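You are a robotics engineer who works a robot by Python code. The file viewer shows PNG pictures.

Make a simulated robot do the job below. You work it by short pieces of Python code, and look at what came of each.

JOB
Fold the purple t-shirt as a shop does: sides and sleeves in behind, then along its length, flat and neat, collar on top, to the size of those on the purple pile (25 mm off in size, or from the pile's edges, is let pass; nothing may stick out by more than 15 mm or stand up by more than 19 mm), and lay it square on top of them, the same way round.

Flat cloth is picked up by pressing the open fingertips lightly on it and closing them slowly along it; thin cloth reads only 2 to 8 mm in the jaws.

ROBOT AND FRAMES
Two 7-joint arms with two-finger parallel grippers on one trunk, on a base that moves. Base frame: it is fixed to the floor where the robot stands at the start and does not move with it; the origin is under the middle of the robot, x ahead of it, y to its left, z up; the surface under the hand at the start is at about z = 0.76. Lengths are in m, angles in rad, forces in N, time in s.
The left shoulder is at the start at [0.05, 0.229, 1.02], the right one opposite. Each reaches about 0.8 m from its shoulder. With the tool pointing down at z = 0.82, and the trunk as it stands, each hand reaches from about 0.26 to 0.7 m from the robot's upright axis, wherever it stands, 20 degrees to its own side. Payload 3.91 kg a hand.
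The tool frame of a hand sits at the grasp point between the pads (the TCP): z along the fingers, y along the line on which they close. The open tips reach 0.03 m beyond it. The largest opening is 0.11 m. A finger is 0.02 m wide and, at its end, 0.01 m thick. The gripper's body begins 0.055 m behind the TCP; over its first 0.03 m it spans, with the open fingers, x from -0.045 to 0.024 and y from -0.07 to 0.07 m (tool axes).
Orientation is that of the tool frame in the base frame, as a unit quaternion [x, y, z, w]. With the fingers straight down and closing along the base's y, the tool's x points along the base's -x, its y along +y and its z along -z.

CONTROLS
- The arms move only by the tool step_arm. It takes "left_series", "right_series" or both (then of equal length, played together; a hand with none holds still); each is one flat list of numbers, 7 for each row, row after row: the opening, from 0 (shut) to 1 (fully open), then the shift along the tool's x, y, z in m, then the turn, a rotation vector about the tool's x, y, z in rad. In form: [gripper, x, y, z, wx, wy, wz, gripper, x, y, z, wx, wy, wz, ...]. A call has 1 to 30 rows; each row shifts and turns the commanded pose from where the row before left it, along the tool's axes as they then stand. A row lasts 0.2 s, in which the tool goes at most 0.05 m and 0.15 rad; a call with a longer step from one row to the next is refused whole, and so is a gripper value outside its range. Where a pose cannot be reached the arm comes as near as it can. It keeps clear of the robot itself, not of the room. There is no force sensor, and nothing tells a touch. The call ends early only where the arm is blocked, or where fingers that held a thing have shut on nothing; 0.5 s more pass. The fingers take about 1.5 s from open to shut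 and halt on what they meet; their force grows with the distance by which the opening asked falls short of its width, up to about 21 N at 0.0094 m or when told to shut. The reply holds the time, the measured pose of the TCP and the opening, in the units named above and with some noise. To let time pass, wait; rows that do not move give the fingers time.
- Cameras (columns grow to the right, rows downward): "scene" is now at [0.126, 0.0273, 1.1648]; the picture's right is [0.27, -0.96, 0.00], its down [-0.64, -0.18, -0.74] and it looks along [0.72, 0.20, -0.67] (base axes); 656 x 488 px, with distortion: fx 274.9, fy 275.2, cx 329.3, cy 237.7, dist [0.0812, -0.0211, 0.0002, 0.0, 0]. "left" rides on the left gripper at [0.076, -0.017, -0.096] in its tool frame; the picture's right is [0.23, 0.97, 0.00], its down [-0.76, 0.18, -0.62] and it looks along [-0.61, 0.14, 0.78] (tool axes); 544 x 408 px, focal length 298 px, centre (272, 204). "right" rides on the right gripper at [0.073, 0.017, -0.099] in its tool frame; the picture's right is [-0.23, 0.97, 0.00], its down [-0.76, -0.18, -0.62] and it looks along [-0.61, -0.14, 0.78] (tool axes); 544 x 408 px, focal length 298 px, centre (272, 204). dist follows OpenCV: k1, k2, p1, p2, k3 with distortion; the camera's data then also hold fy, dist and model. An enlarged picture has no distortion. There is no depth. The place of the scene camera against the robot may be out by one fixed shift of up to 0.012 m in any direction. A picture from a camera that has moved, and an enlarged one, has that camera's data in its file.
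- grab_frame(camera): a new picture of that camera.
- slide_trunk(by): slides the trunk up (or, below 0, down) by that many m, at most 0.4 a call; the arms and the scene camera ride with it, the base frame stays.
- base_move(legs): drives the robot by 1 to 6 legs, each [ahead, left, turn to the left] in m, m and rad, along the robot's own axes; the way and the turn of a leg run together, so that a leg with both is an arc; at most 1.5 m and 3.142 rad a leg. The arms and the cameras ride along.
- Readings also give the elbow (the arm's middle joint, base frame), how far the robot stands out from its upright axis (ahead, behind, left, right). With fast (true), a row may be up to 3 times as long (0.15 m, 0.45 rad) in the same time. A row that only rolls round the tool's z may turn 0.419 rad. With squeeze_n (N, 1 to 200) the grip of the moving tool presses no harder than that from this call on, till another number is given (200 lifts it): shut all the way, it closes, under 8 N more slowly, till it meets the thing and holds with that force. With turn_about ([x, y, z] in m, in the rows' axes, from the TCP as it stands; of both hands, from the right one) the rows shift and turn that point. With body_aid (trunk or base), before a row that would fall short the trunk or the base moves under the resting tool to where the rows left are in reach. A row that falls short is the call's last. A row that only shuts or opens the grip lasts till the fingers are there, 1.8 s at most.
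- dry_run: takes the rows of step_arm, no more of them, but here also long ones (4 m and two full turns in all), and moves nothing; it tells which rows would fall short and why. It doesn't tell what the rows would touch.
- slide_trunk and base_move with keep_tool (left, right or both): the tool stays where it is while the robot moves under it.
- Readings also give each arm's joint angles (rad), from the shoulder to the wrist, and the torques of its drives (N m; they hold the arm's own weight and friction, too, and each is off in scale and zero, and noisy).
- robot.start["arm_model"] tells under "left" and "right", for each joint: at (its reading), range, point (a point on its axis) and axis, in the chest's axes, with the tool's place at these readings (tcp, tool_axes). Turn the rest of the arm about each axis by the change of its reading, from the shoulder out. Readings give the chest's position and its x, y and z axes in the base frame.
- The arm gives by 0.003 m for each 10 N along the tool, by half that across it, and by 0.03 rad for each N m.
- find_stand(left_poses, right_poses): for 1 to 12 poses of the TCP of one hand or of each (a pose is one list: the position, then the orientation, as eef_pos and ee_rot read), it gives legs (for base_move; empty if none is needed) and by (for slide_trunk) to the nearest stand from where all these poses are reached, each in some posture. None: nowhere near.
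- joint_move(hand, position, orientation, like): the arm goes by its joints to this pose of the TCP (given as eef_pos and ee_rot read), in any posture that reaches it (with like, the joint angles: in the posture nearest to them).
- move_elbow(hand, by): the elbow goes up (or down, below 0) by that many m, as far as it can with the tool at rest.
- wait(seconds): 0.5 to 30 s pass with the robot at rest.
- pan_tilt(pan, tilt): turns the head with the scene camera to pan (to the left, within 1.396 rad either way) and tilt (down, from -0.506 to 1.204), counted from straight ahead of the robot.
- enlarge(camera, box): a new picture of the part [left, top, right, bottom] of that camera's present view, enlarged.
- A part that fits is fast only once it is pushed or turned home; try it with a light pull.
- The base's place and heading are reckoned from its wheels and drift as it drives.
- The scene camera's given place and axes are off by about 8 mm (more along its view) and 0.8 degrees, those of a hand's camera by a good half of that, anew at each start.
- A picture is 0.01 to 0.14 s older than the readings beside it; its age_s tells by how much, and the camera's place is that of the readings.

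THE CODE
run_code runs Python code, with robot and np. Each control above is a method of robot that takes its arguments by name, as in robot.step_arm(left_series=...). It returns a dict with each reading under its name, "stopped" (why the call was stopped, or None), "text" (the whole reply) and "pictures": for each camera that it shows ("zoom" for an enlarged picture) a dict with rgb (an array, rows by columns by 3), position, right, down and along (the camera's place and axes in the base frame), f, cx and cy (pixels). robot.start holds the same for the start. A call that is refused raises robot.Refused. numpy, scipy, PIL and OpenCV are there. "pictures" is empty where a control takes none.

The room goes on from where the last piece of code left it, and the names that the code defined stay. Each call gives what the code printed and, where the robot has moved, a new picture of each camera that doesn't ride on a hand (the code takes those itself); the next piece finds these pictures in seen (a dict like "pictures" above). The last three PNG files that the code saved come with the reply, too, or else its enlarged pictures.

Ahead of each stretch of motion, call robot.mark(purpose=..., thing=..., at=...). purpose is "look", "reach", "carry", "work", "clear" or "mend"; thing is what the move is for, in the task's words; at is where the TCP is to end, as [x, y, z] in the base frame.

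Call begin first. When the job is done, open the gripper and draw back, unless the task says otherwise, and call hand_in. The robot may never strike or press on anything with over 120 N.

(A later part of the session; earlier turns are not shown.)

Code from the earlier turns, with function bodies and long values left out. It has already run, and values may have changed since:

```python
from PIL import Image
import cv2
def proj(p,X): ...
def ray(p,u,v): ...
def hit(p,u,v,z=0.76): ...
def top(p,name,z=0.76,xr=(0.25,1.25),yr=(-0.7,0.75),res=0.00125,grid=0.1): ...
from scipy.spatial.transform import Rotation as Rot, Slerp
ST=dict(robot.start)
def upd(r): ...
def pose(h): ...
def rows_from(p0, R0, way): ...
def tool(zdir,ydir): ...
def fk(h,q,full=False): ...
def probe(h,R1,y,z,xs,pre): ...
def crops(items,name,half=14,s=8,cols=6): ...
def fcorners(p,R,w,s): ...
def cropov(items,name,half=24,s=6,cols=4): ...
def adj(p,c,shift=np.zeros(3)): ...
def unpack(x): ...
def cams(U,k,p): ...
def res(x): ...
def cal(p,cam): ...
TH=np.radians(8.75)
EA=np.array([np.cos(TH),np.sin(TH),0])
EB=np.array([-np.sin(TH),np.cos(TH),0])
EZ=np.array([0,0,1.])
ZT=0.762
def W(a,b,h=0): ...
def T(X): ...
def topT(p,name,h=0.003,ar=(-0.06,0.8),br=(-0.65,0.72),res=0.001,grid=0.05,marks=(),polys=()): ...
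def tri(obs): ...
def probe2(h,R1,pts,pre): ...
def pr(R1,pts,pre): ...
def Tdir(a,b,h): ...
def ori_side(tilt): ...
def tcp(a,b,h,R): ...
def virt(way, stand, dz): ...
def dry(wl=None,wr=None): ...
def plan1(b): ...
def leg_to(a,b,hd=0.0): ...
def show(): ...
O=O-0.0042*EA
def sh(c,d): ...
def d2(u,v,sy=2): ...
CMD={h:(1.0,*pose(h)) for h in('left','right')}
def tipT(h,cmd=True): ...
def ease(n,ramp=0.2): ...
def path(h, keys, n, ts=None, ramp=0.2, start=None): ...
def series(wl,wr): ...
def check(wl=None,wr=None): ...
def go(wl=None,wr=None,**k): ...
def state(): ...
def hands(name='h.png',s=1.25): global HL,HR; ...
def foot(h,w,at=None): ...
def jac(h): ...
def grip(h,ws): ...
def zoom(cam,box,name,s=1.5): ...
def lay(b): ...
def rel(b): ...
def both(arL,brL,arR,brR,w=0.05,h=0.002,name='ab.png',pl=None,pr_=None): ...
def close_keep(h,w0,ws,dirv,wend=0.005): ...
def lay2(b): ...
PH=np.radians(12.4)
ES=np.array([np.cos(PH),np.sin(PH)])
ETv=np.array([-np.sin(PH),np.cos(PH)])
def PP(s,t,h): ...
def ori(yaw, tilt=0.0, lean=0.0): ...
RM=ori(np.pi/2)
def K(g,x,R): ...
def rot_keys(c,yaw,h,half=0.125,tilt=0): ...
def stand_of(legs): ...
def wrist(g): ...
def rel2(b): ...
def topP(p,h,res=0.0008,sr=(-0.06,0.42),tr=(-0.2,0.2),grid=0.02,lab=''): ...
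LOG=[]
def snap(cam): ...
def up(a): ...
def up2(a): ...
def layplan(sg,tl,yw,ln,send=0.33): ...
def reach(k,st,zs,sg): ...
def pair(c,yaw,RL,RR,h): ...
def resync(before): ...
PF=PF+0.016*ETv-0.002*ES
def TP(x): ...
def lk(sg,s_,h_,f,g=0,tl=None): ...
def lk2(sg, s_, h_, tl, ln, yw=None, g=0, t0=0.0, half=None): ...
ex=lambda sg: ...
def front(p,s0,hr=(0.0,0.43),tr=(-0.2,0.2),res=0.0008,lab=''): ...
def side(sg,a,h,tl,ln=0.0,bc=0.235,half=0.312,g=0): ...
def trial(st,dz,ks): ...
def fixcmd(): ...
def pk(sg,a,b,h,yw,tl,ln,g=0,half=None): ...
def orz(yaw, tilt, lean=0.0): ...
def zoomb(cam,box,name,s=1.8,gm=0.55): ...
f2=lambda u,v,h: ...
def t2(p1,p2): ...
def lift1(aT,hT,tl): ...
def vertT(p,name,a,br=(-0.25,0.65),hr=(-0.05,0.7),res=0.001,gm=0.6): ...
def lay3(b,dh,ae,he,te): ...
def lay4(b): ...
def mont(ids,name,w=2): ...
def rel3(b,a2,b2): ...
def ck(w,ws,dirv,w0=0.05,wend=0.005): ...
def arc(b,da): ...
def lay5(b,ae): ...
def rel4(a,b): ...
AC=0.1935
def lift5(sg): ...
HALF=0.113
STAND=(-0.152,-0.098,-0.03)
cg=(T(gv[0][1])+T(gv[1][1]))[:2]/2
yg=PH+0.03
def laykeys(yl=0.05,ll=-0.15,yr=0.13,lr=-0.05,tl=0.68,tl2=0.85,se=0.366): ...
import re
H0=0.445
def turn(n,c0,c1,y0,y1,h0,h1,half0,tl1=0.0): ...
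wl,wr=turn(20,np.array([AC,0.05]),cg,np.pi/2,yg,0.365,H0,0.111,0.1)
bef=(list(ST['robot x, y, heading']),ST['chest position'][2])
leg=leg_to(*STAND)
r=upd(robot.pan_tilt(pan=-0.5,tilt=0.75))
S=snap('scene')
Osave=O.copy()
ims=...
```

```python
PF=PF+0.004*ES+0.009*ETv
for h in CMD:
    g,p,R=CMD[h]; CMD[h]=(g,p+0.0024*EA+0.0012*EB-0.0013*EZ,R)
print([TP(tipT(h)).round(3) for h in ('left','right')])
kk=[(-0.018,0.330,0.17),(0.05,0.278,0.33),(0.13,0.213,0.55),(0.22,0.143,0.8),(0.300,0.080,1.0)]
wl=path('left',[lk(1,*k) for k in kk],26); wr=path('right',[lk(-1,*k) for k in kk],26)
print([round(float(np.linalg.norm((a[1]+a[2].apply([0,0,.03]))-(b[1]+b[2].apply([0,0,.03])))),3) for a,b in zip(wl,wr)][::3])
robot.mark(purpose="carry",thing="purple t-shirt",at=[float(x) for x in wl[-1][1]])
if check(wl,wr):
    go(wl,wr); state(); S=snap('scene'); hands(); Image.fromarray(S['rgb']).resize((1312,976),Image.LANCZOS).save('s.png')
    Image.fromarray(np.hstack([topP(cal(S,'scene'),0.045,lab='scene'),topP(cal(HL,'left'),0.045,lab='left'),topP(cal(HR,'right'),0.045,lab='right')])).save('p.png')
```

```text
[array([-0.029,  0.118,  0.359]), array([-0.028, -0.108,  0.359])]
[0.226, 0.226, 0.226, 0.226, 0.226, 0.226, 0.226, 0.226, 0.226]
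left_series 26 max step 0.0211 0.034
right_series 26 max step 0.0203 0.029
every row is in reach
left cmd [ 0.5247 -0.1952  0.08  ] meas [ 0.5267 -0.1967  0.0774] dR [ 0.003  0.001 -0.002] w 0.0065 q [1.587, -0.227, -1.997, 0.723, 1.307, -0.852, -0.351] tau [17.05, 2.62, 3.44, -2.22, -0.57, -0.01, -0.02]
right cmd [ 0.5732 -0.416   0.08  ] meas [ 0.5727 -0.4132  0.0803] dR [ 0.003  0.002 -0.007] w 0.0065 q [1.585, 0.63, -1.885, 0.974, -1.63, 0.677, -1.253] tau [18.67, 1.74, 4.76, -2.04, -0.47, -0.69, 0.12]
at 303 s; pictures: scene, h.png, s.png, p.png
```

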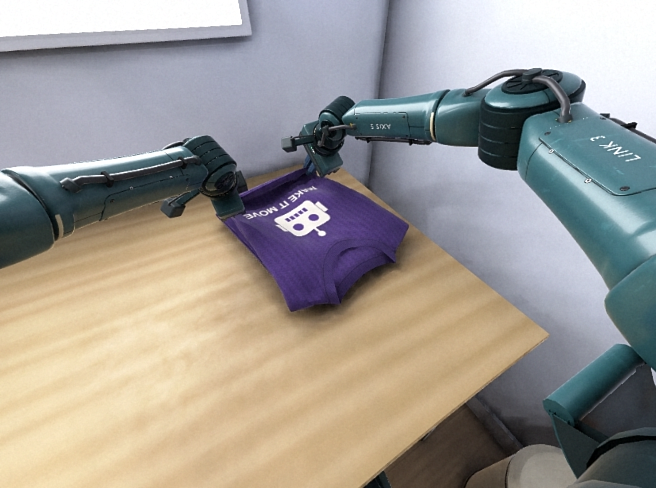

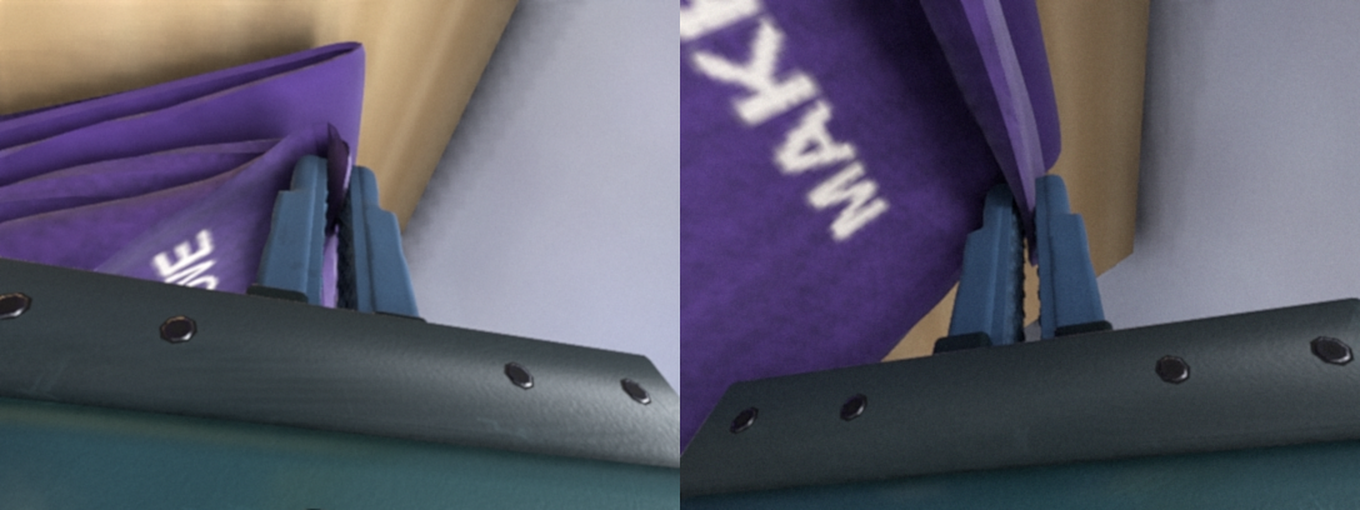

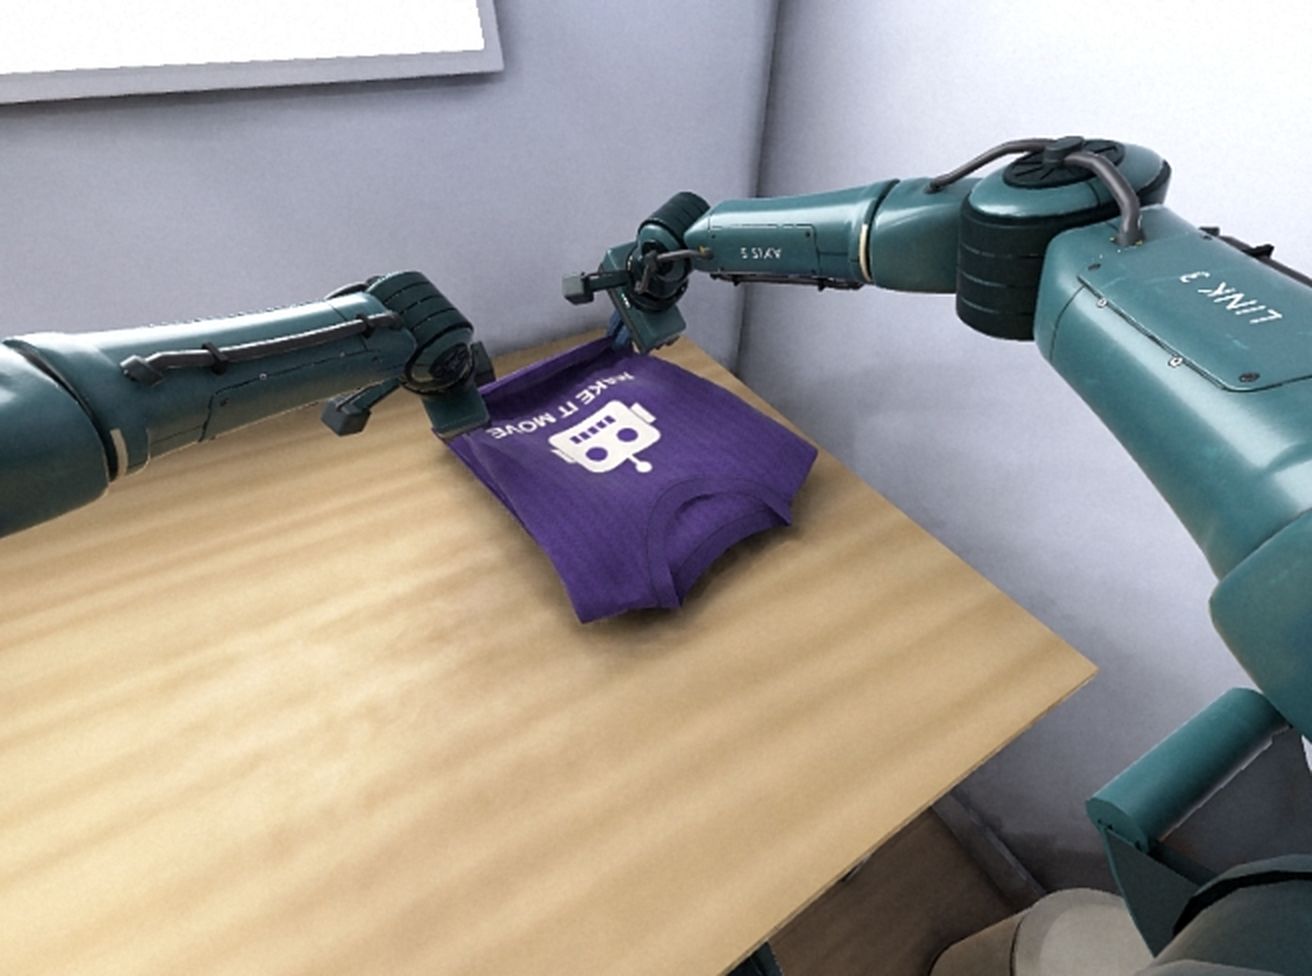

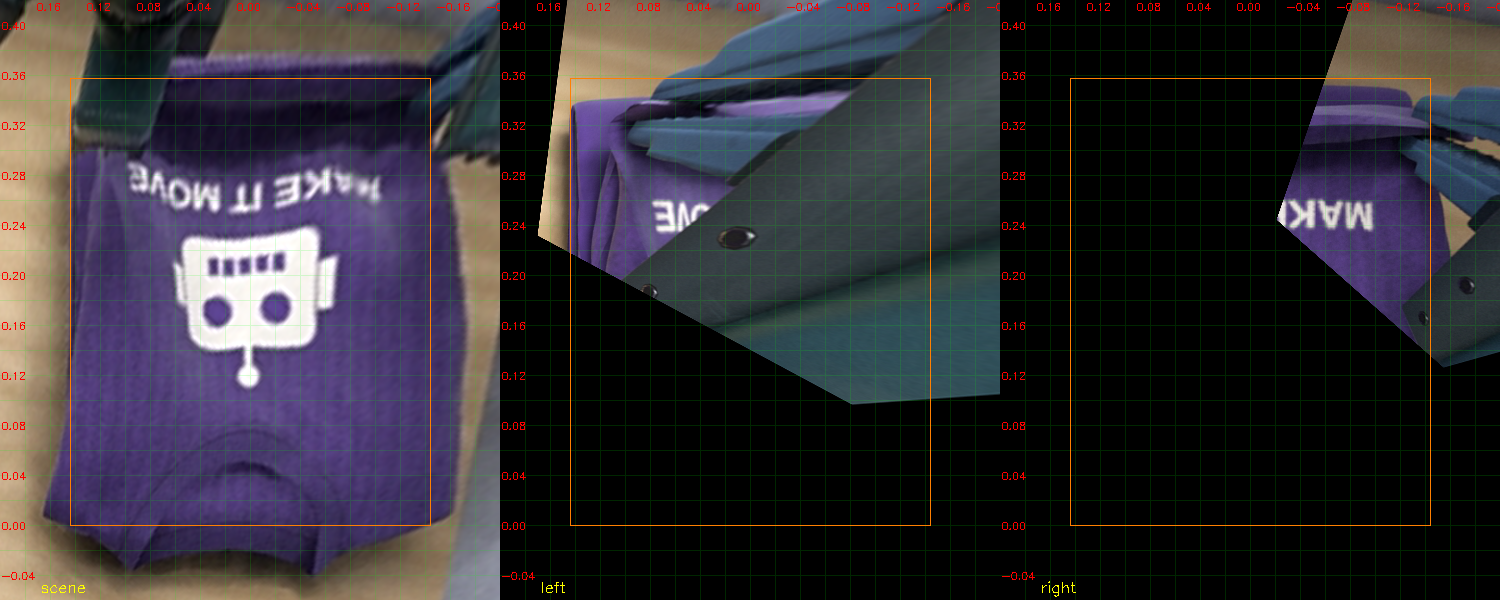

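```python
Z=zoomb('scene',[205,160,425,325],'z1.png',2.0,0.6)
cZ=cal(Z,'scene'); print(TP(T(cZ['position'])))
Image.fromarray(np.hstack([topP(cZ,h,sr=(-0.08,0.42),tr=(-0.22,0.22),lab=str(h)) for h in (0.035,0.055)])).save('p.png')
```

```text
[-0.22207415  0.28482483  0.45102433]
at 303 s; pictures: z1.png, p.png
```

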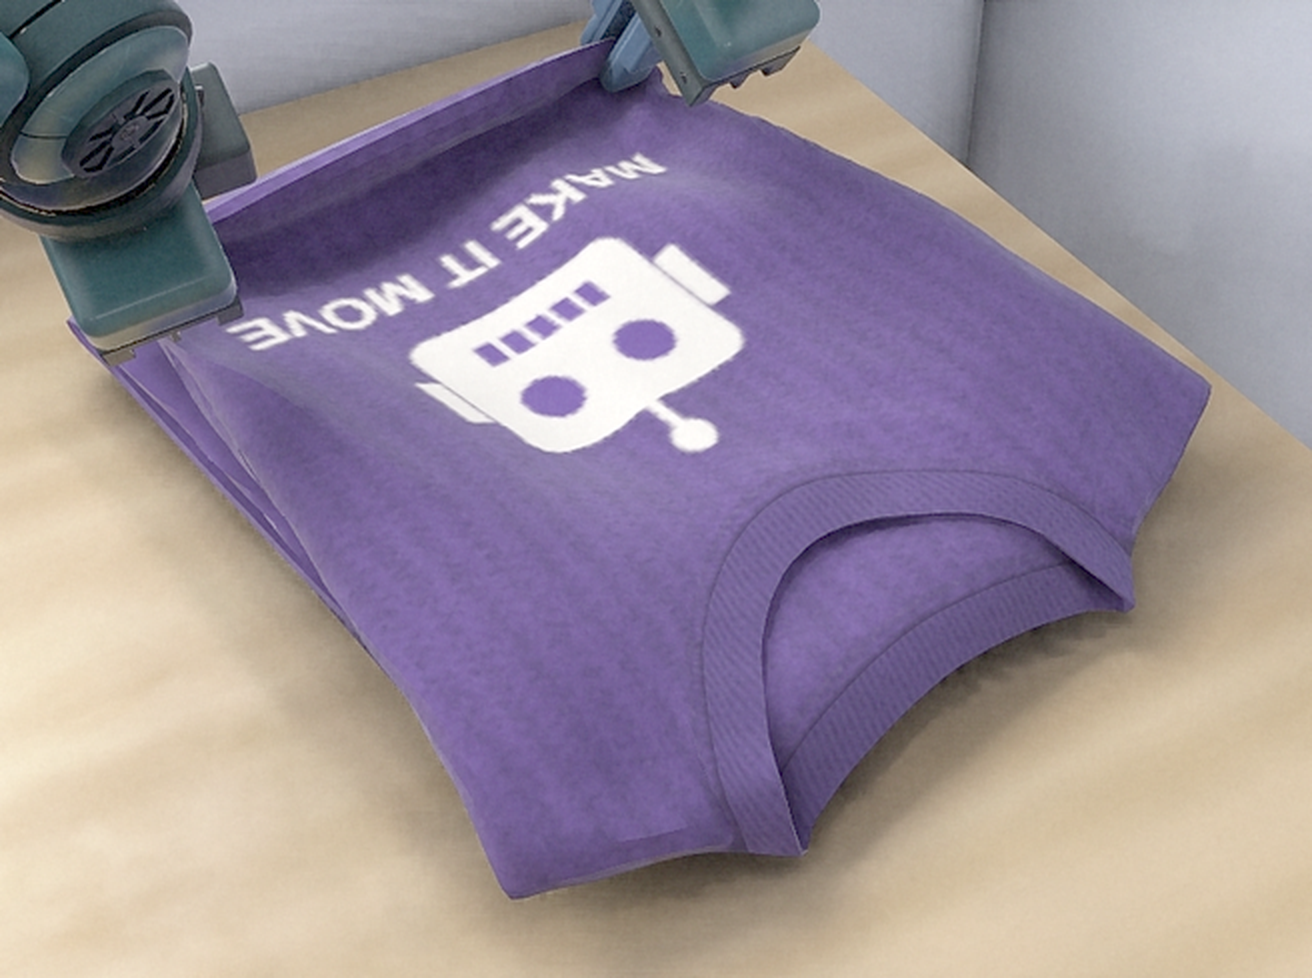

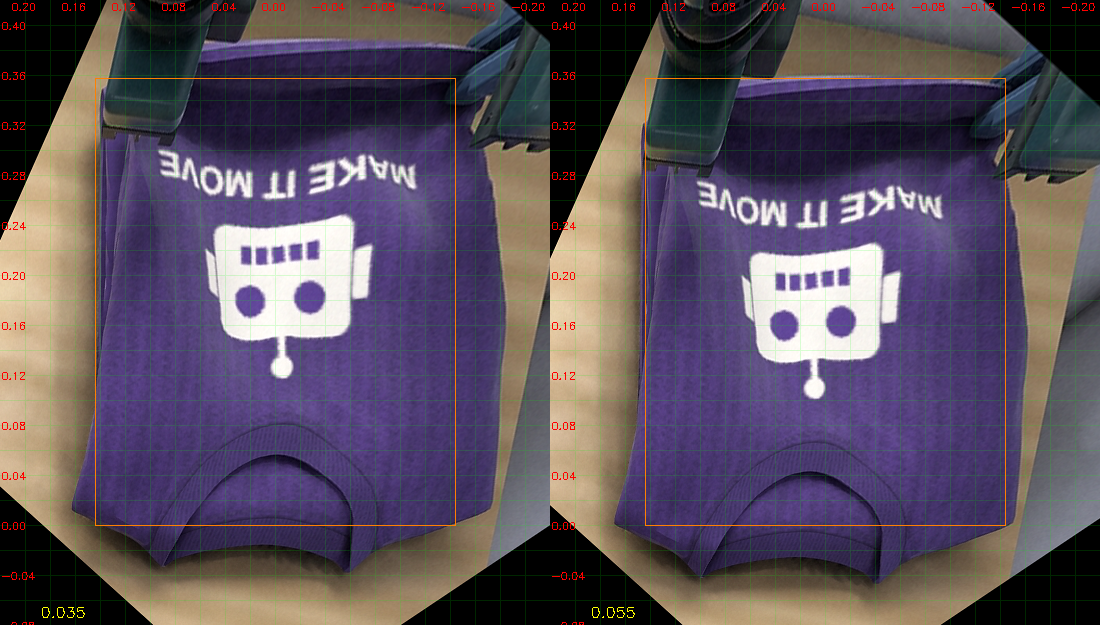

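```python
FL=Rot.from_euler('z',np.pi)
def shortt(t): return [re.sub(r'; (the last|no clear|with body).*','',x) for x in t.split('\n')]
HOME=(-0.241,0.226,0.0)
def tst(sp,leanL=0.0,leanR=0.0,ac=0.205):
    # hand places as if at the folding stand
    L=[K(0,(0.2,0.5,0.2),ori(0.3)),K(0,(0.15,0.4,0.15),ori(1.0)),K(0,(ac-sp/2,0.228,0.1),ori(np.pi/2,0,leanL)),K(0,(ac-sp/2,0.228,0.002),ori(np.pi/2,0,leanL)),K(0,(ac-sp/2,0.075,0.19),ori(np.pi/2,0,leanL)),K(0,(ac-sp/2,0.05,0.365),ori(np.pi/2,0,leanL))]
    R=[K(0,(0.3,-0.05,0.2),ori(-0.3)),K(0,(0.3,0.05,0.15),ori(-1.0)),K(0,(ac+sp/2,0.228,0.1),ori(-np.pi/2,0,leanR)),K(0,(ac+sp/2,0.228,0.002),ori(-np.pi/2,0,leanR)),K(0,(ac+sp/2,0.075,0.19),ori(-np.pi/2,0,leanR)),K(0,(ac+sp/2,0.05,0.365),ori(-np.pi/2,0,leanR))]
    for x in (0.33,0.66,1.0):
        y=np.pi/2+(yg-np.pi/2)*x; c=np.array([ac,0.05])+(cg-[ac,0.05])*x; l=np.array([-np.sin(y),np.cos(y)]); h=0.365+0.08*x
        L.append(K(0,(*(c+sp/2*l),h),ori(y,0.1*x,leanL))); R.append(K(0,(*(c-sp/2*l),h),ori(y-np.pi,-0.1*x,leanR)))
    L=virt(L,HOME,0.086); R=virt(R,HOME,0.086)
    for s_,h_,f in [(-0.018,0.33,0.17),(0.13,0.213,0.55),(0.22,0.143,0.8),(0.335,0.062,1.0),(0.372,0.066,1.25)]:
        L.append(K(0,PP(s_,sp/2,h_),ori(PH-0.16*min(f,1),0.68*f,-0.25*min(f,1)+leanL*(1-min(f,1))))); R.append(K(0,PP(s_,-sp/2,h_),ori(PH-np.pi-0.08*min(f,1),-0.68*f,leanR*(1-min(f,1)))))
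    return shortt(dry(L,R))
for sp in (0.16,0.14,0.125): print(sp,tst(sp))
```

```text
0.16 ["left hand would fall short: row 8, 9, 10, 13, 14 (row 8: the arm would meet the robot's body; short by 0.005 m and 0.087 rad"]
0.14 ["left hand would fall short: row 8, 9, 10, 11, 13, 14 (row 8: the arm would meet the robot's body; short by 0.018 m and 0.279 rad"]
0.125 ["left hand would fall short: row 8, 9, 10, 11, 13, 14 (row 8: the arm would meet the robot's body; short by 0.029 m and 0.436 rad"]
at 303 s; pictures: scene
```

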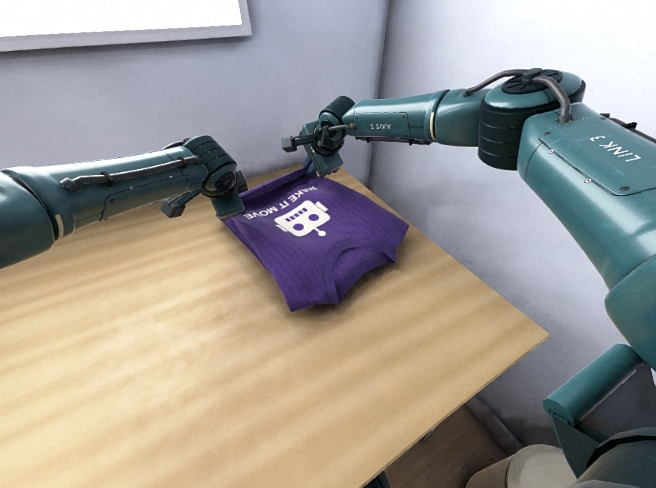

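```python
print(T(np.r_[ST['robot x, y, heading'][:2],0]))
def tst2(sp,stand,dz,lnL,ywL,lnR=0.0,ywR=0.0,tl=0.68,ln0=0.0):
    L=[K(0,(0.2,0.5,0.2),ori(0.3)),K(0,(0.15,0.4,0.15),ori(1.0)),K(0,(0.205-sp/2,0.228,0.1),ori(np.pi/2)),K(0,(0.205-sp/2,0.1,0.365),ori(np.pi/2))]
    R=[K(0,(0.3,-0.05,0.2),ori(-0.3)),K(0,(0.3,0.05,0.15),ori(-1.0)),K(0,(0.205+sp/2,0.228,0.1),ori(-np.pi/2)),K(0,(0.205+sp/2,0.1,0.365),ori(-np.pi/2))]
    L=virt(L,HOME,0.086); R=virt(R,HOME,0.086); L2=[];R2=[]
    for s_,h_,f in [(-0.03,0.36,0.15),(0.05,0.278,0.33),(0.13,0.213,0.55),(0.22,0.143,0.8),(0.335,0.062,1.0),(0.372,0.066,1.25)]:
        m=min(f,1)
        L2.append(K(0,PP(s_,sp/2,h_),ori(PH+ywL*m,tl*f,ln0+(lnL-ln0)*m))); R2.append(K(0,PP(s_,-sp/2,h_),ori(PH-np.pi+ywR*m,-tl*f,lnR*m)))
    return shortt(dry(L+virt(L2,stand,dz),R+virt(R2,stand,dz)))
for hd in (-0.12,-0.2,-0.28):
    for dz in (0,-0.04):
        print(hd,dz,tst2(0.135,(-0.152,-0.095,hd),dz,-0.2,-0.15,ln0=-0.12))
```

```text
[-0.1539507  -0.08744975 -0.762     ]
-0.12 0 ['left hand would fall short: row 10 (row 10: joint 2 at its end (1 is at the shoulder); short by 0.016 m and 0.087 rad', 'right hand would fall short: row 10 (row 10: the arm is stretched; short by 0.007 m and 0.035 rad']
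-0.12 -0.04 ['every row is in reach']
-0.2 0 ['right hand would fall short: row 9, 10 (row 9: the arm is stretched; short by 0.012 m and 0.017 rad']
-0.2 -0.04 ['right hand would fall short: row 9, 10 (row 9: the arm is stretched; short by 0.005 m and 0.0 rad']
-0.28 0 ['right hand would fall short: row 9, 10 (row 9: the arm is stretched; short by 0.037 m and 0.035 rad']
-0.28 -0.04 ['right hand would fall short: row 9, 10 (row 9: the arm is stretched; short by 0.032 m and 0.035 rad']
at 303 s; pictures: scene
```

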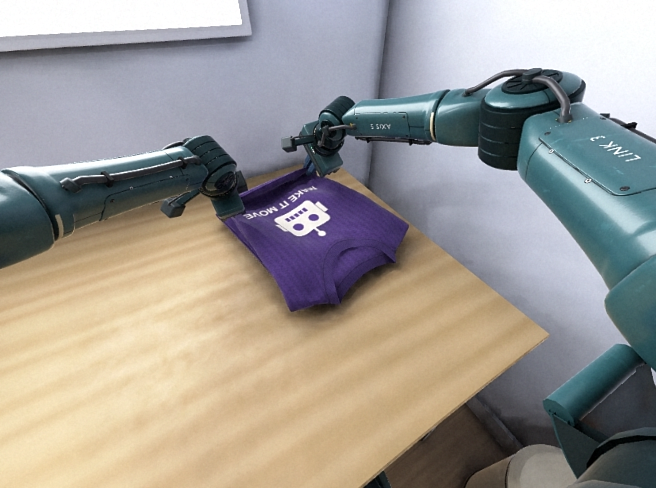

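```python
def vertP(p,s,tr=(-0.22,0.22),hr=(-0.02,0.42),res=0.0006,gm=0.6,grid=0.02):
    Hs=np.arange(hr[1],hr[0],-res); Ts=np.arange(tr[1],tr[0],-res)
    Hh,B=np.meshgrid(Hs,Ts,indexing='ij'); ab=PF+(s-0.358)*ES+B[...,None]*ETv
    X=O+ab[...,:1]*EA+ab[...,1:]*EB+(ZT+Hh[...,None])*EZ
    uv=proj(p,X).astype(np.float32); im=cv2.remap(p['rgb'],uv[...,0],uv[...,1],cv2.INTER_CUBIC); im=(255*(im/255.)**gm).astype(np.uint8)
    px=lambda h,b:(int(round((tr[1]-b)/res)),int(round((hr[1]-h)/res))); ov=im.copy()
    for h in np.arange(np.ceil(hr[0]/grid)*grid,hr[1],grid): cv2.line(ov,px(h,tr[1]),px(h,tr[0]),(0,255,0),1)
    for b in np.arange(np.ceil(tr[0]/grid-1e-9)*grid,tr[1],grid): cv2.line(ov,px(hr[0],b),px(hr[1],b),(0,255,0),1)
    im=cv2.addWeighted(ov,0.15,im,0.85,0)
    for h in np.arange(0,hr[1],0.04): cv2.putText(im,f'{h:.2f}',(2,px(h,0)[1]+4),0,0.35,(255,0,0),1)
    for b in np.arange(-0.2,tr[1],0.04): cv2.putText(im,f'{b:.2f}',(px(0,b)[0]-14,12),0,0.35,(255,0,0),1)
    return im
ids=[i for i,l in enumerate(LOG) if l[1]=='scene']; print([(i,round(LOG[i][0])) for i in ids[-6:]])
i297=[i for i in ids if 295<LOG[i][0]<299][0]
Image.fromarray(np.hstack([vertP(cal(LOG[i297][2],'scene'),-0.035),vertP(cal(LOG[14][2],'scene'),-0.10)])).save('v.png')
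```

```text
[(96, 261), (99, 266), (102, 272), (107, 283), (110, 296), (113, 302)]
at 303 s; pictures: v.png
```

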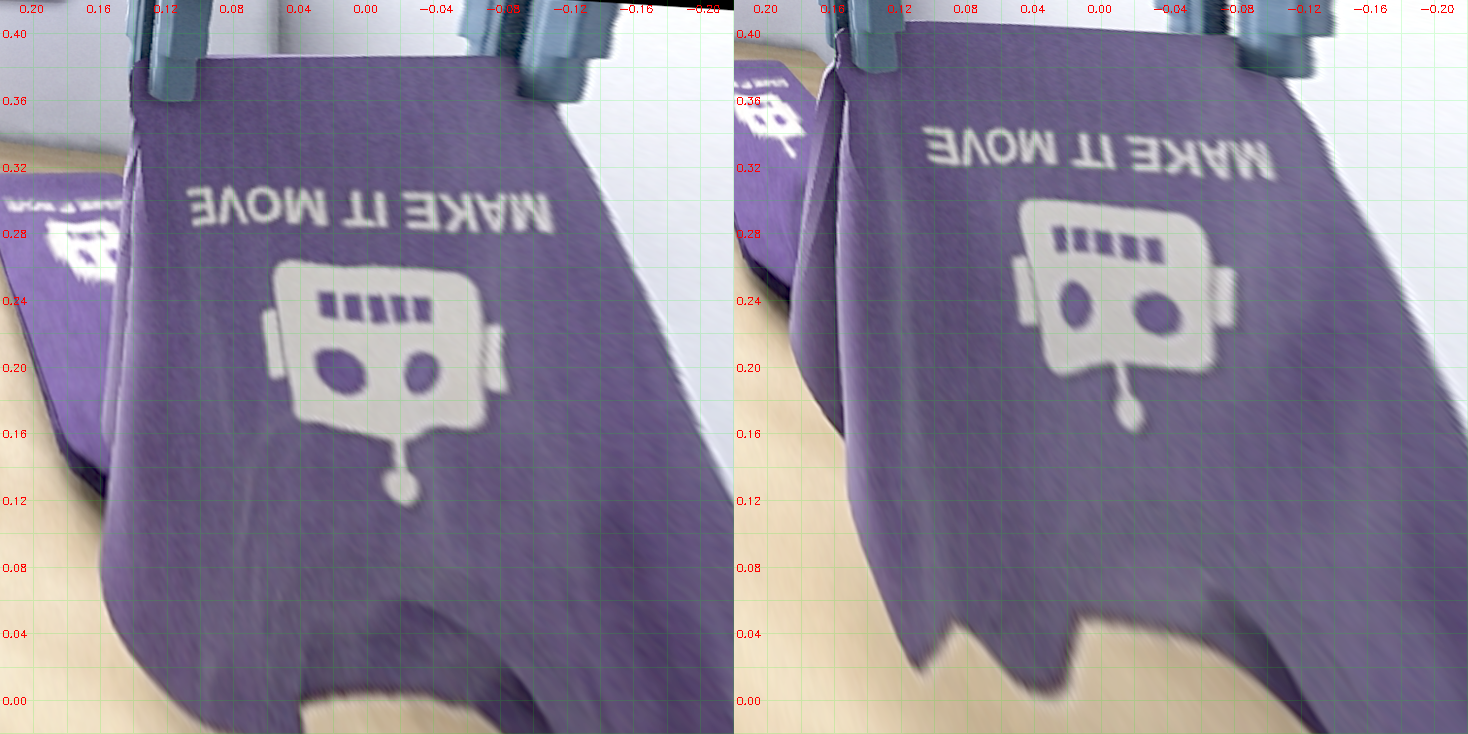

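```python
kk=[(0.22,0.15,0.8),(0.13,0.222,0.55),(0.05,0.285,0.33),(-0.02,0.335,0.15)]
wl=path('left',[lk(1,*k) for k in kk],18); wr=path('right',[lk(-1,*k) for k in kk],18)
robot.mark(purpose="mend",thing="purple t-shirt",at=[float(x) for x in W(0.07,0.21,0.36)])
if check(wl,wr):
    go(wl,wr)
    bef=(list(ST['robot x, y, heading']),ST['chest position'][2]); m0={h:pose(h)[0]-CMD[h][1] for h in CMD}
    r=upd(robot.slide_trunk(by=0.086)); print(r['stopped'])
    leg=leg_to(*HOME); print(leg)
    r=upd(robot.base_move(legs=[leg])); print(r['stopped'],r['robot x, y, heading'],r['chest position'])
    resync(bef)
    r=upd(robot.pan_tilt(pan=0.0,tilt=0.78))
    d=np.mean([pose(h)[0]-CMD[h][1]-m0[h] for h in CMD],axis=0); print('d',d.round(4))
    for h in CMD: CMD[h]=(CMD[h][0],CMD[h][1]+d,CMD[h][2])
    state(); print(T(np.r_[ST['robot x, y, heading'][:2],0]),ST['robot x, y, heading'][2]-TH)
    S=snap('scene'); topT(cal(S,'scene'),'t.png',h=0.0,ar=(-0.06,0.8),br=(-0.3,0.7),res=0.001)
```

```text
left_series 18 max step 0.0267 0.041
right_series 18 max step 0.0267 0.04
every row is in reach
the arm was blocked; the commanded pose is now the measured one
[-0.09086116750616768, 0.3124168485013874, 0.023716309549503822]
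None [0.1351, 0.0972, 0.165] [0.1359, 0.0972, 1.159]
d [-0.0007 -0.0046 -0.0005]
left cmd [0.1287 0.061  0.4084] meas [0.1316 0.0577 0.4056] dR [-0.001  0.006  0.007] w 0.0062 q [2.162, -0.267, -1.489, 1.108, 2.012, -1.669, 0.072] tau [11.59, 6.34, 5.13, -2.64, 0.02, -0.15, -0.01]
right cmd [ 0.1851 -0.1579  0.4084] meas [ 0.185  -0.1564  0.4085] dR [ 0.002 -0.005 -0.006] w 0.0065 q [2.332, 1.152, -1.808, 1.616, -1.272, 1.92, -1.319] tau [10.38, -5.54, 5.23, -2.0, -0.2, -0.1, 0.01]
[-0.2421607   0.22885031 -0.762     ] 0.012283690450496182
at 315 s; pictures: scene, t.png
```

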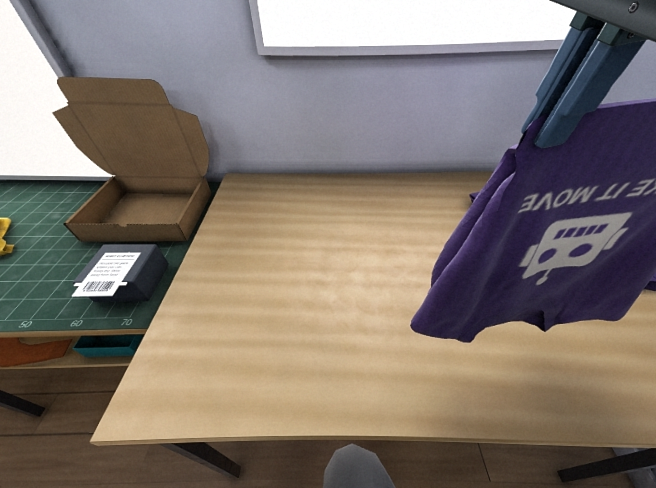

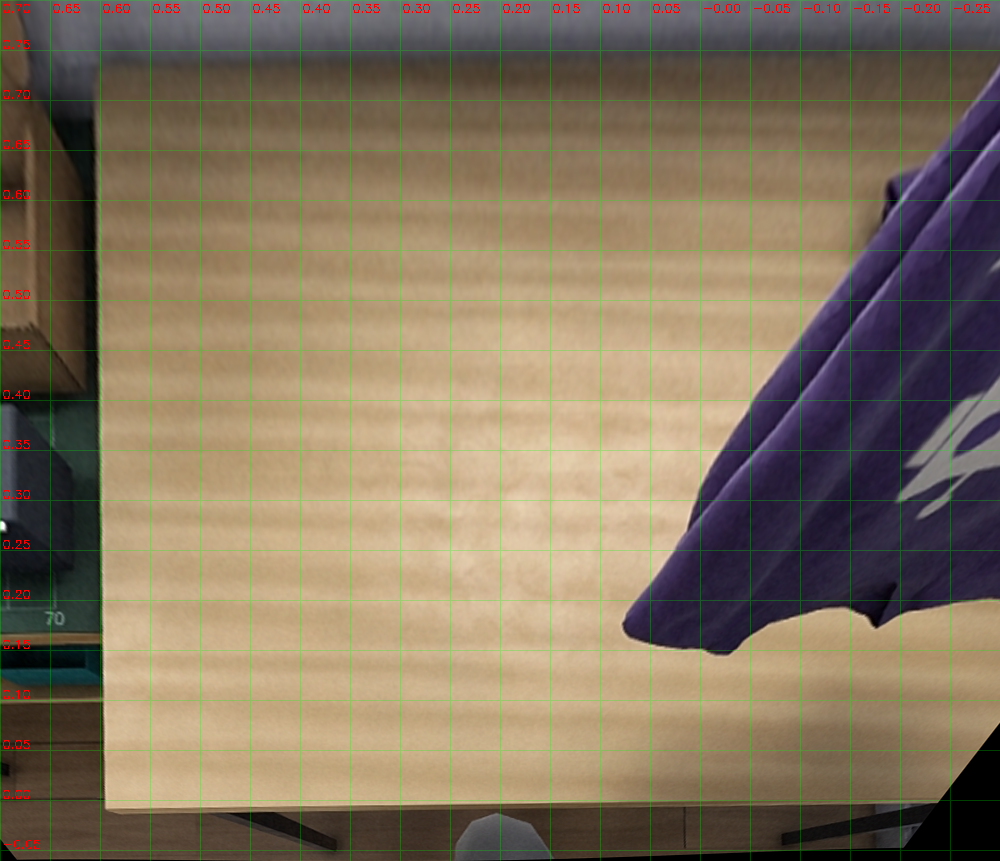

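```python
def lay6(b): return [(0,(0.10,b,0.335),ori(0,0.12)),(0,(0.17,b,0.265),ori(0,0.24)),(0,(0.25,b,0.19),ori(0,0.38)),(0,(0.33,b,0.115),ori(0,0.52)),(0,(0.418,b,0.03),ori(0,0.66))]
wl=path('left',lay6(0.21),30,ts=[0.33,0.49,0.66,0.82,1.0]); wr=path('right',lay6(-0.015),30,ts=[0.33,0.49,0.66,0.82,1.0])
print([round(float(np.linalg.norm((a[1]+a[2].apply([0,0,.03]))-(b[1]+b[2].apply([0,0,.03])))),3) for a,b in zip(wl,wr)][::2])
robot.mark(purpose="mend",thing="purple t-shirt",at=[float(x) for x in wl[-1][1]])
if check(wl,wr):
    go(wl,wr); state(); S=snap('scene'); hands()
    topT(cal(S,'scene'),'t.png',h=0.015,ar=(0.0,0.55),br=(-0.15,0.35),res=0.0006,grid=0.02)
```

```text
[0.225, 0.223, 0.223, 0.224, 0.225, 0.225, 0.225, 0.225, 0.225, 0.225, 0.225, 0.225, 0.225, 0.225, 0.225]
left_series 30 max step 0.0287 0.034
right_series 30 max step 0.0287 0.034
every row is in reach
left cmd [0.418 0.21  0.03 ] meas [0.4211 0.207  0.0291] dR [ 0.001 -0.001  0.009] w 0.0062 q [1.393, -0.112, -2.068, 0.817, 1.042, -0.808, -0.225] tau [16.53, 0.89, 3.92, -1.6, -0.52, -0.19, 0.0]
right cmd [ 0.418 -0.015  0.03 ] meas [ 0.4167 -0.0137  0.0296] dR [ 0.006  0.001 -0.01 ] w 0.0062 q [1.468, 0.613, -2.066, 1.293, -2.236, 0.611, -0.361] tau [16.36, 1.0, 5.02, -1.01, -0.36, -0.04, 0.02]
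at 321 s; pictures: scene, h.png, t.png
```

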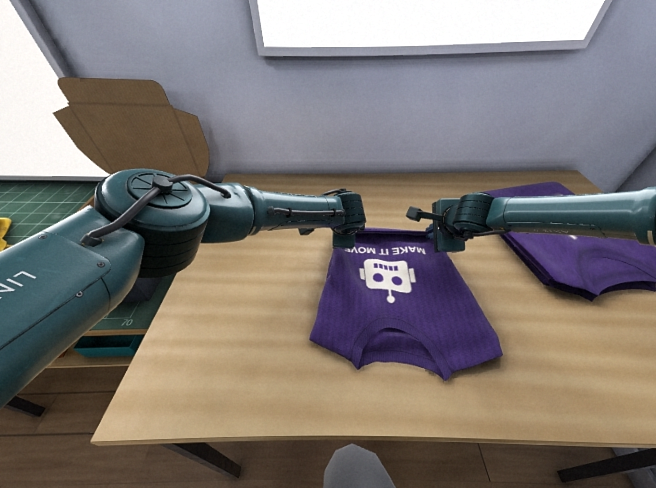

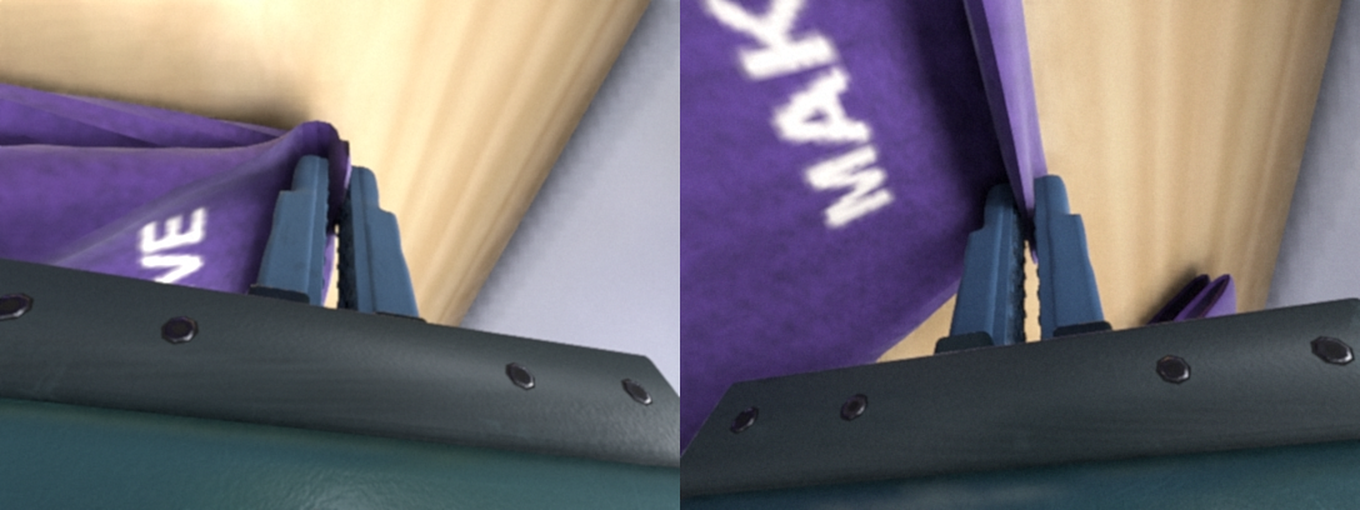

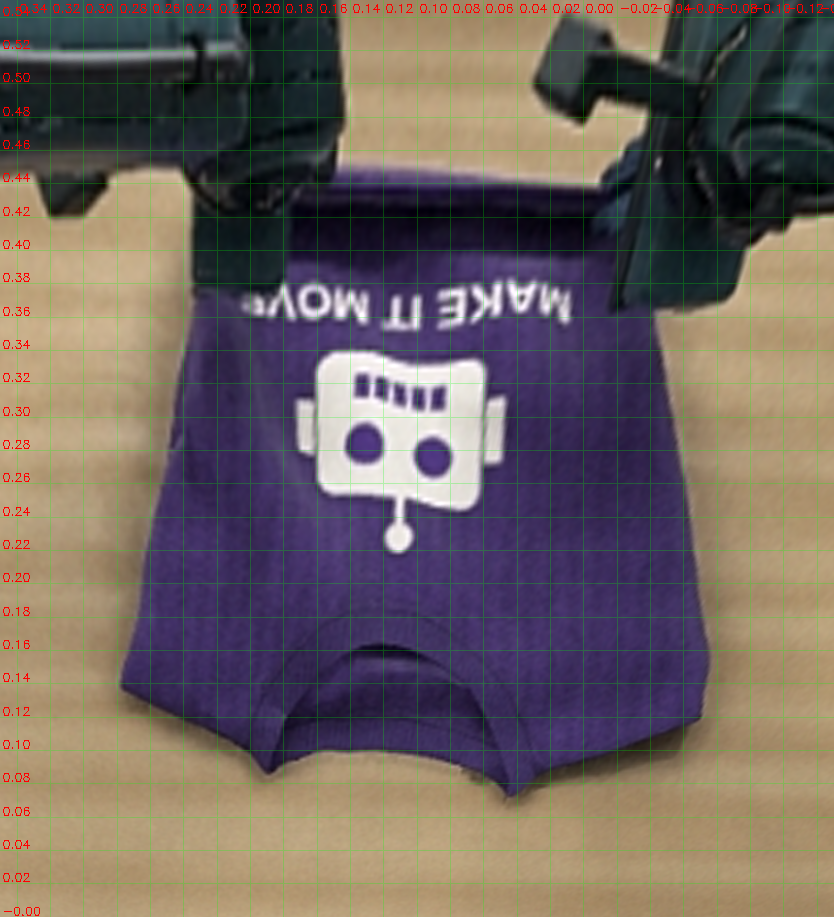

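```python
def rel5(b): return [(0.025,(0.428,b,0.028),ori(0,0.68)),(0.055,(0.444,b,0.032),ori(0,0.72)),(0.06,(0.435,b,0.075),ori(0,0.55))]
ts=[0.12,0.25,0.38,0.7,1]
wl=path('left',rel5(0.21)+[(0.055,(0.29,0.35,0.11),ori(0.8,0.1)),(0.05,(0.15,0.43,0.07),RM)],30,ts=ts,ramp=0.1)
wr=path('right',rel5(-0.015)+[(0.05,(0.27,0.1,0.11),ori(-0.95,0.1)),(0.037,(0.122,0.225,0.04),ori(-1.9))],30,ts=ts,ramp=0.1)
robot.mark(purpose="mend",thing="purple t-shirt",at=[float(x) for x in wr[-1][1]])
if check(wl,wr):
    go(wl,wr); state(); S=snap('scene'); hands()
    topT(cal(HR,'right'),'b.png',h=0.012,ar=(0.04,0.24),br=(0.12,0.32),res=0.0003,grid=0.02,polys=foot('right',0.037))
```

```text
left_series 30 max step 0.0283 0.102
right_series 30 max step 0.0278 0.117
every row is in reach
left cmd [0.15 0.43 0.07] meas [0.1546 0.4287 0.069 ] dR [-0.006 -0.002  0.009] w 0.0515 q [1.55, 0.848, -1.911, 1.991, 1.403, -1.258, 1.157] tau [11.0, 0.59, 5.96, 0.61, 0.19, -0.1, -0.04]
right cmd [0.122 0.225 0.04 ] meas [0.1197 0.2239 0.0388] dR [-0.006  0.001 -0.   ] w 0.0384 q [1.55, 0.227, -2.002, 1.817, -1.703, 1.161, 1.958] tau [13.0, -0.66, 5.32, 0.76, -0.06, -0.06, 0.03]
at 328 s; pictures: scene, h.png, b.png
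```

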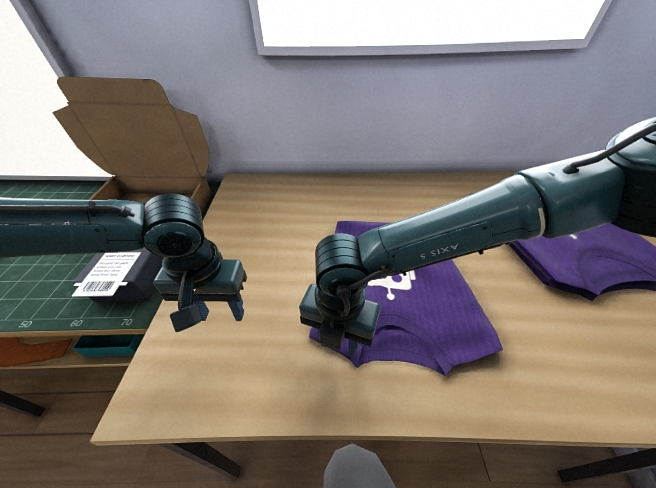

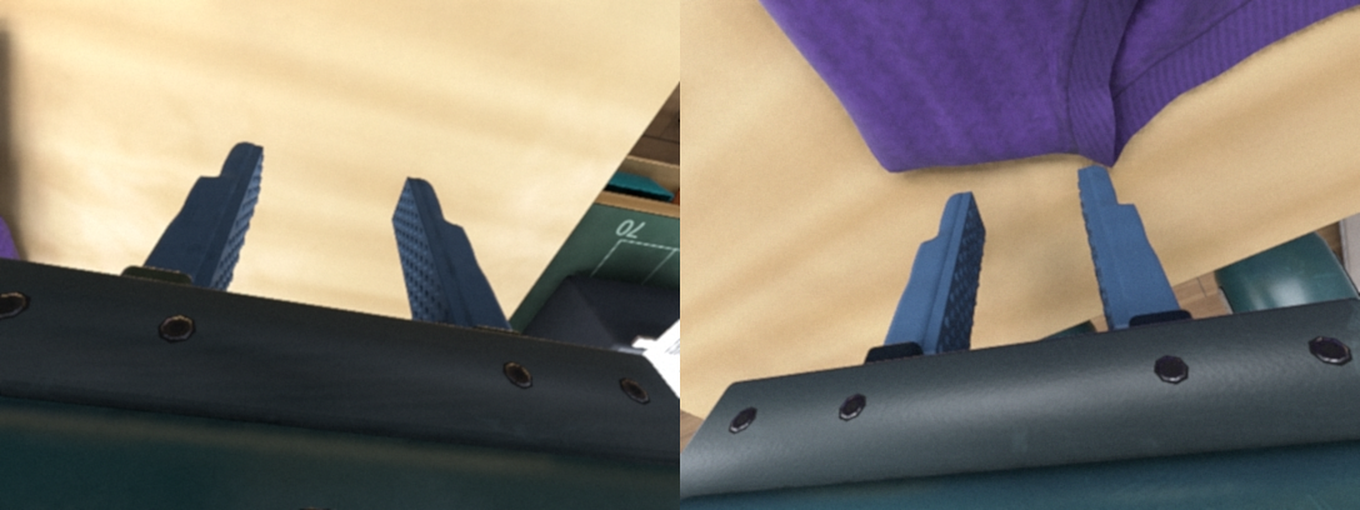

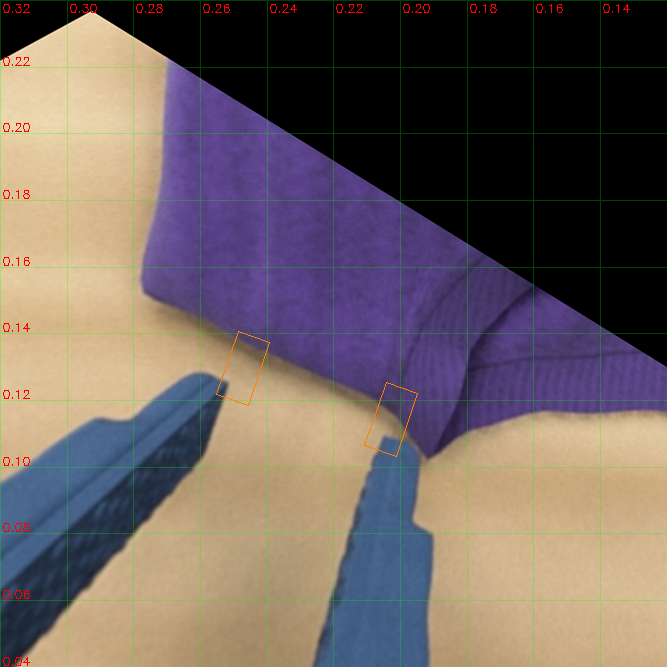

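```python
Z=zoomb('scene',[290,300,400,390],'z1.png',1.5,0.6); cZ=cal(Z,'scene'); cR=cal(HR,'right'); print(Z['rgb'].shape)
```

```text
(489, 656, 3)
at 328 s; pictures: z1.png
```

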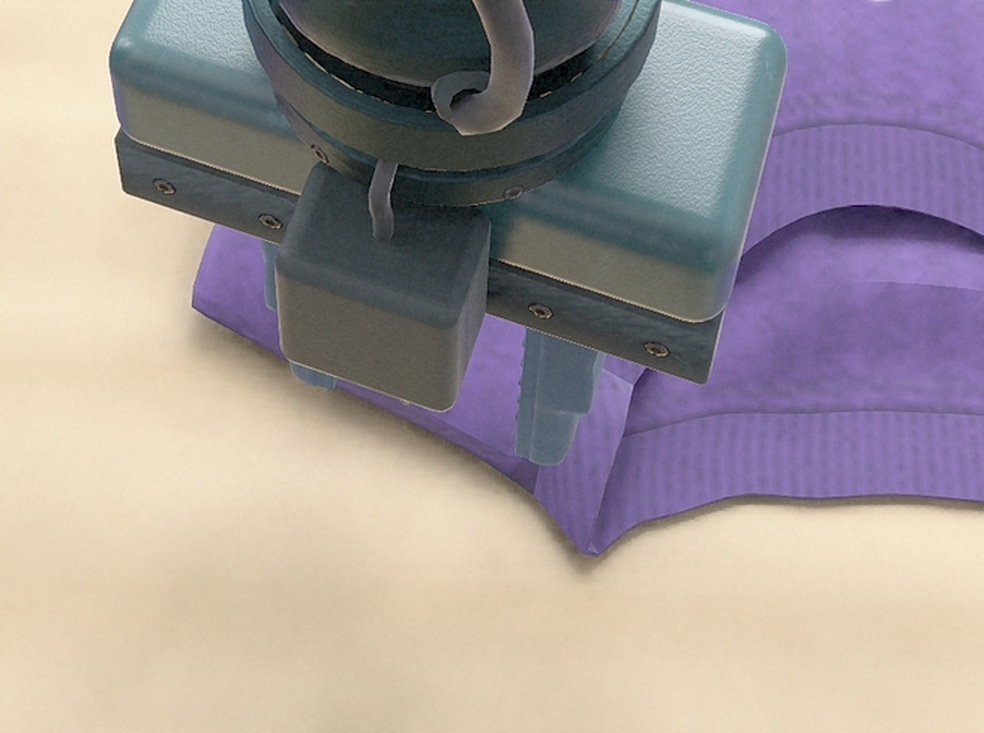

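```python
for n,p1,p2 in [('corner',(192,306),(888-680,171)),('neck seam',(535,492),(1075-680,153)),('tip',(597,555),(1114-680,167))]:
    X,e=tri([(cZ,np.array(p1)/1.5),(cR,np.array(p2)/1.25)]); print(n,T(X).round(4),e)
```

```text
corner [0.1495 0.2811 0.0015] [array([-5. , -4.7]), array([ 4.2, -0.3])]
neck seam [ 0.1088  0.2021 -0.0049] [array([-6. , -1.3]), array([ 3.3, -1.2])]
tip [ 0.094   0.1891 -0.0019] [array([-5.7, -0.7]), array([ 3. , -1.1])]
at 328 s; pictures: none, as the robot has not moved
```

```python
RS=ori(-1.97)
wr=path('right',[(0.036,(0.132,0.2305,0.0005),RS)],4)
wr+=[(w/0.11,wr[-1][1],wr[-1][2]) for w in [0.036,0.032,0.028,0.024,0.020,0.016,0.012,0.008,0,0]]
robot.mark(purpose="mend",thing="purple t-shirt",at=[float(x) for x in wr[-1][1]])
if check(None,wr): go(None,wr)
state(); hands(); Z=zoomb('scene',[290,300,400,390],'z1.png',1.5,0.6)
```

```text
right_series 14 max step 0.0116 0.02
every row is in reach
left cmd [0.15 0.43 0.07] meas [0.1544 0.4286 0.0691] dR [-0.006 -0.     0.009] w 0.0515 q [1.55, 0.846, -1.911, 1.99, 1.405, -1.258, 1.155] tau [11.35, 0.98, 6.04, 0.89, 0.11, -0.01, -0.04]
right cmd [0.132  0.2305 0.0005] meas [0.1301 0.2299 0.0019] dR [-0.006  0.003 -0.004] w 0.0022 q [1.47, 0.187, -2.028, 1.707, -1.752, 1.124, 1.99] tau [12.31, -0.94, 3.84, 0.48, -0.03, -0.25, 0.03]
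at 332 s; pictures: scene, h.png, z1.png
```

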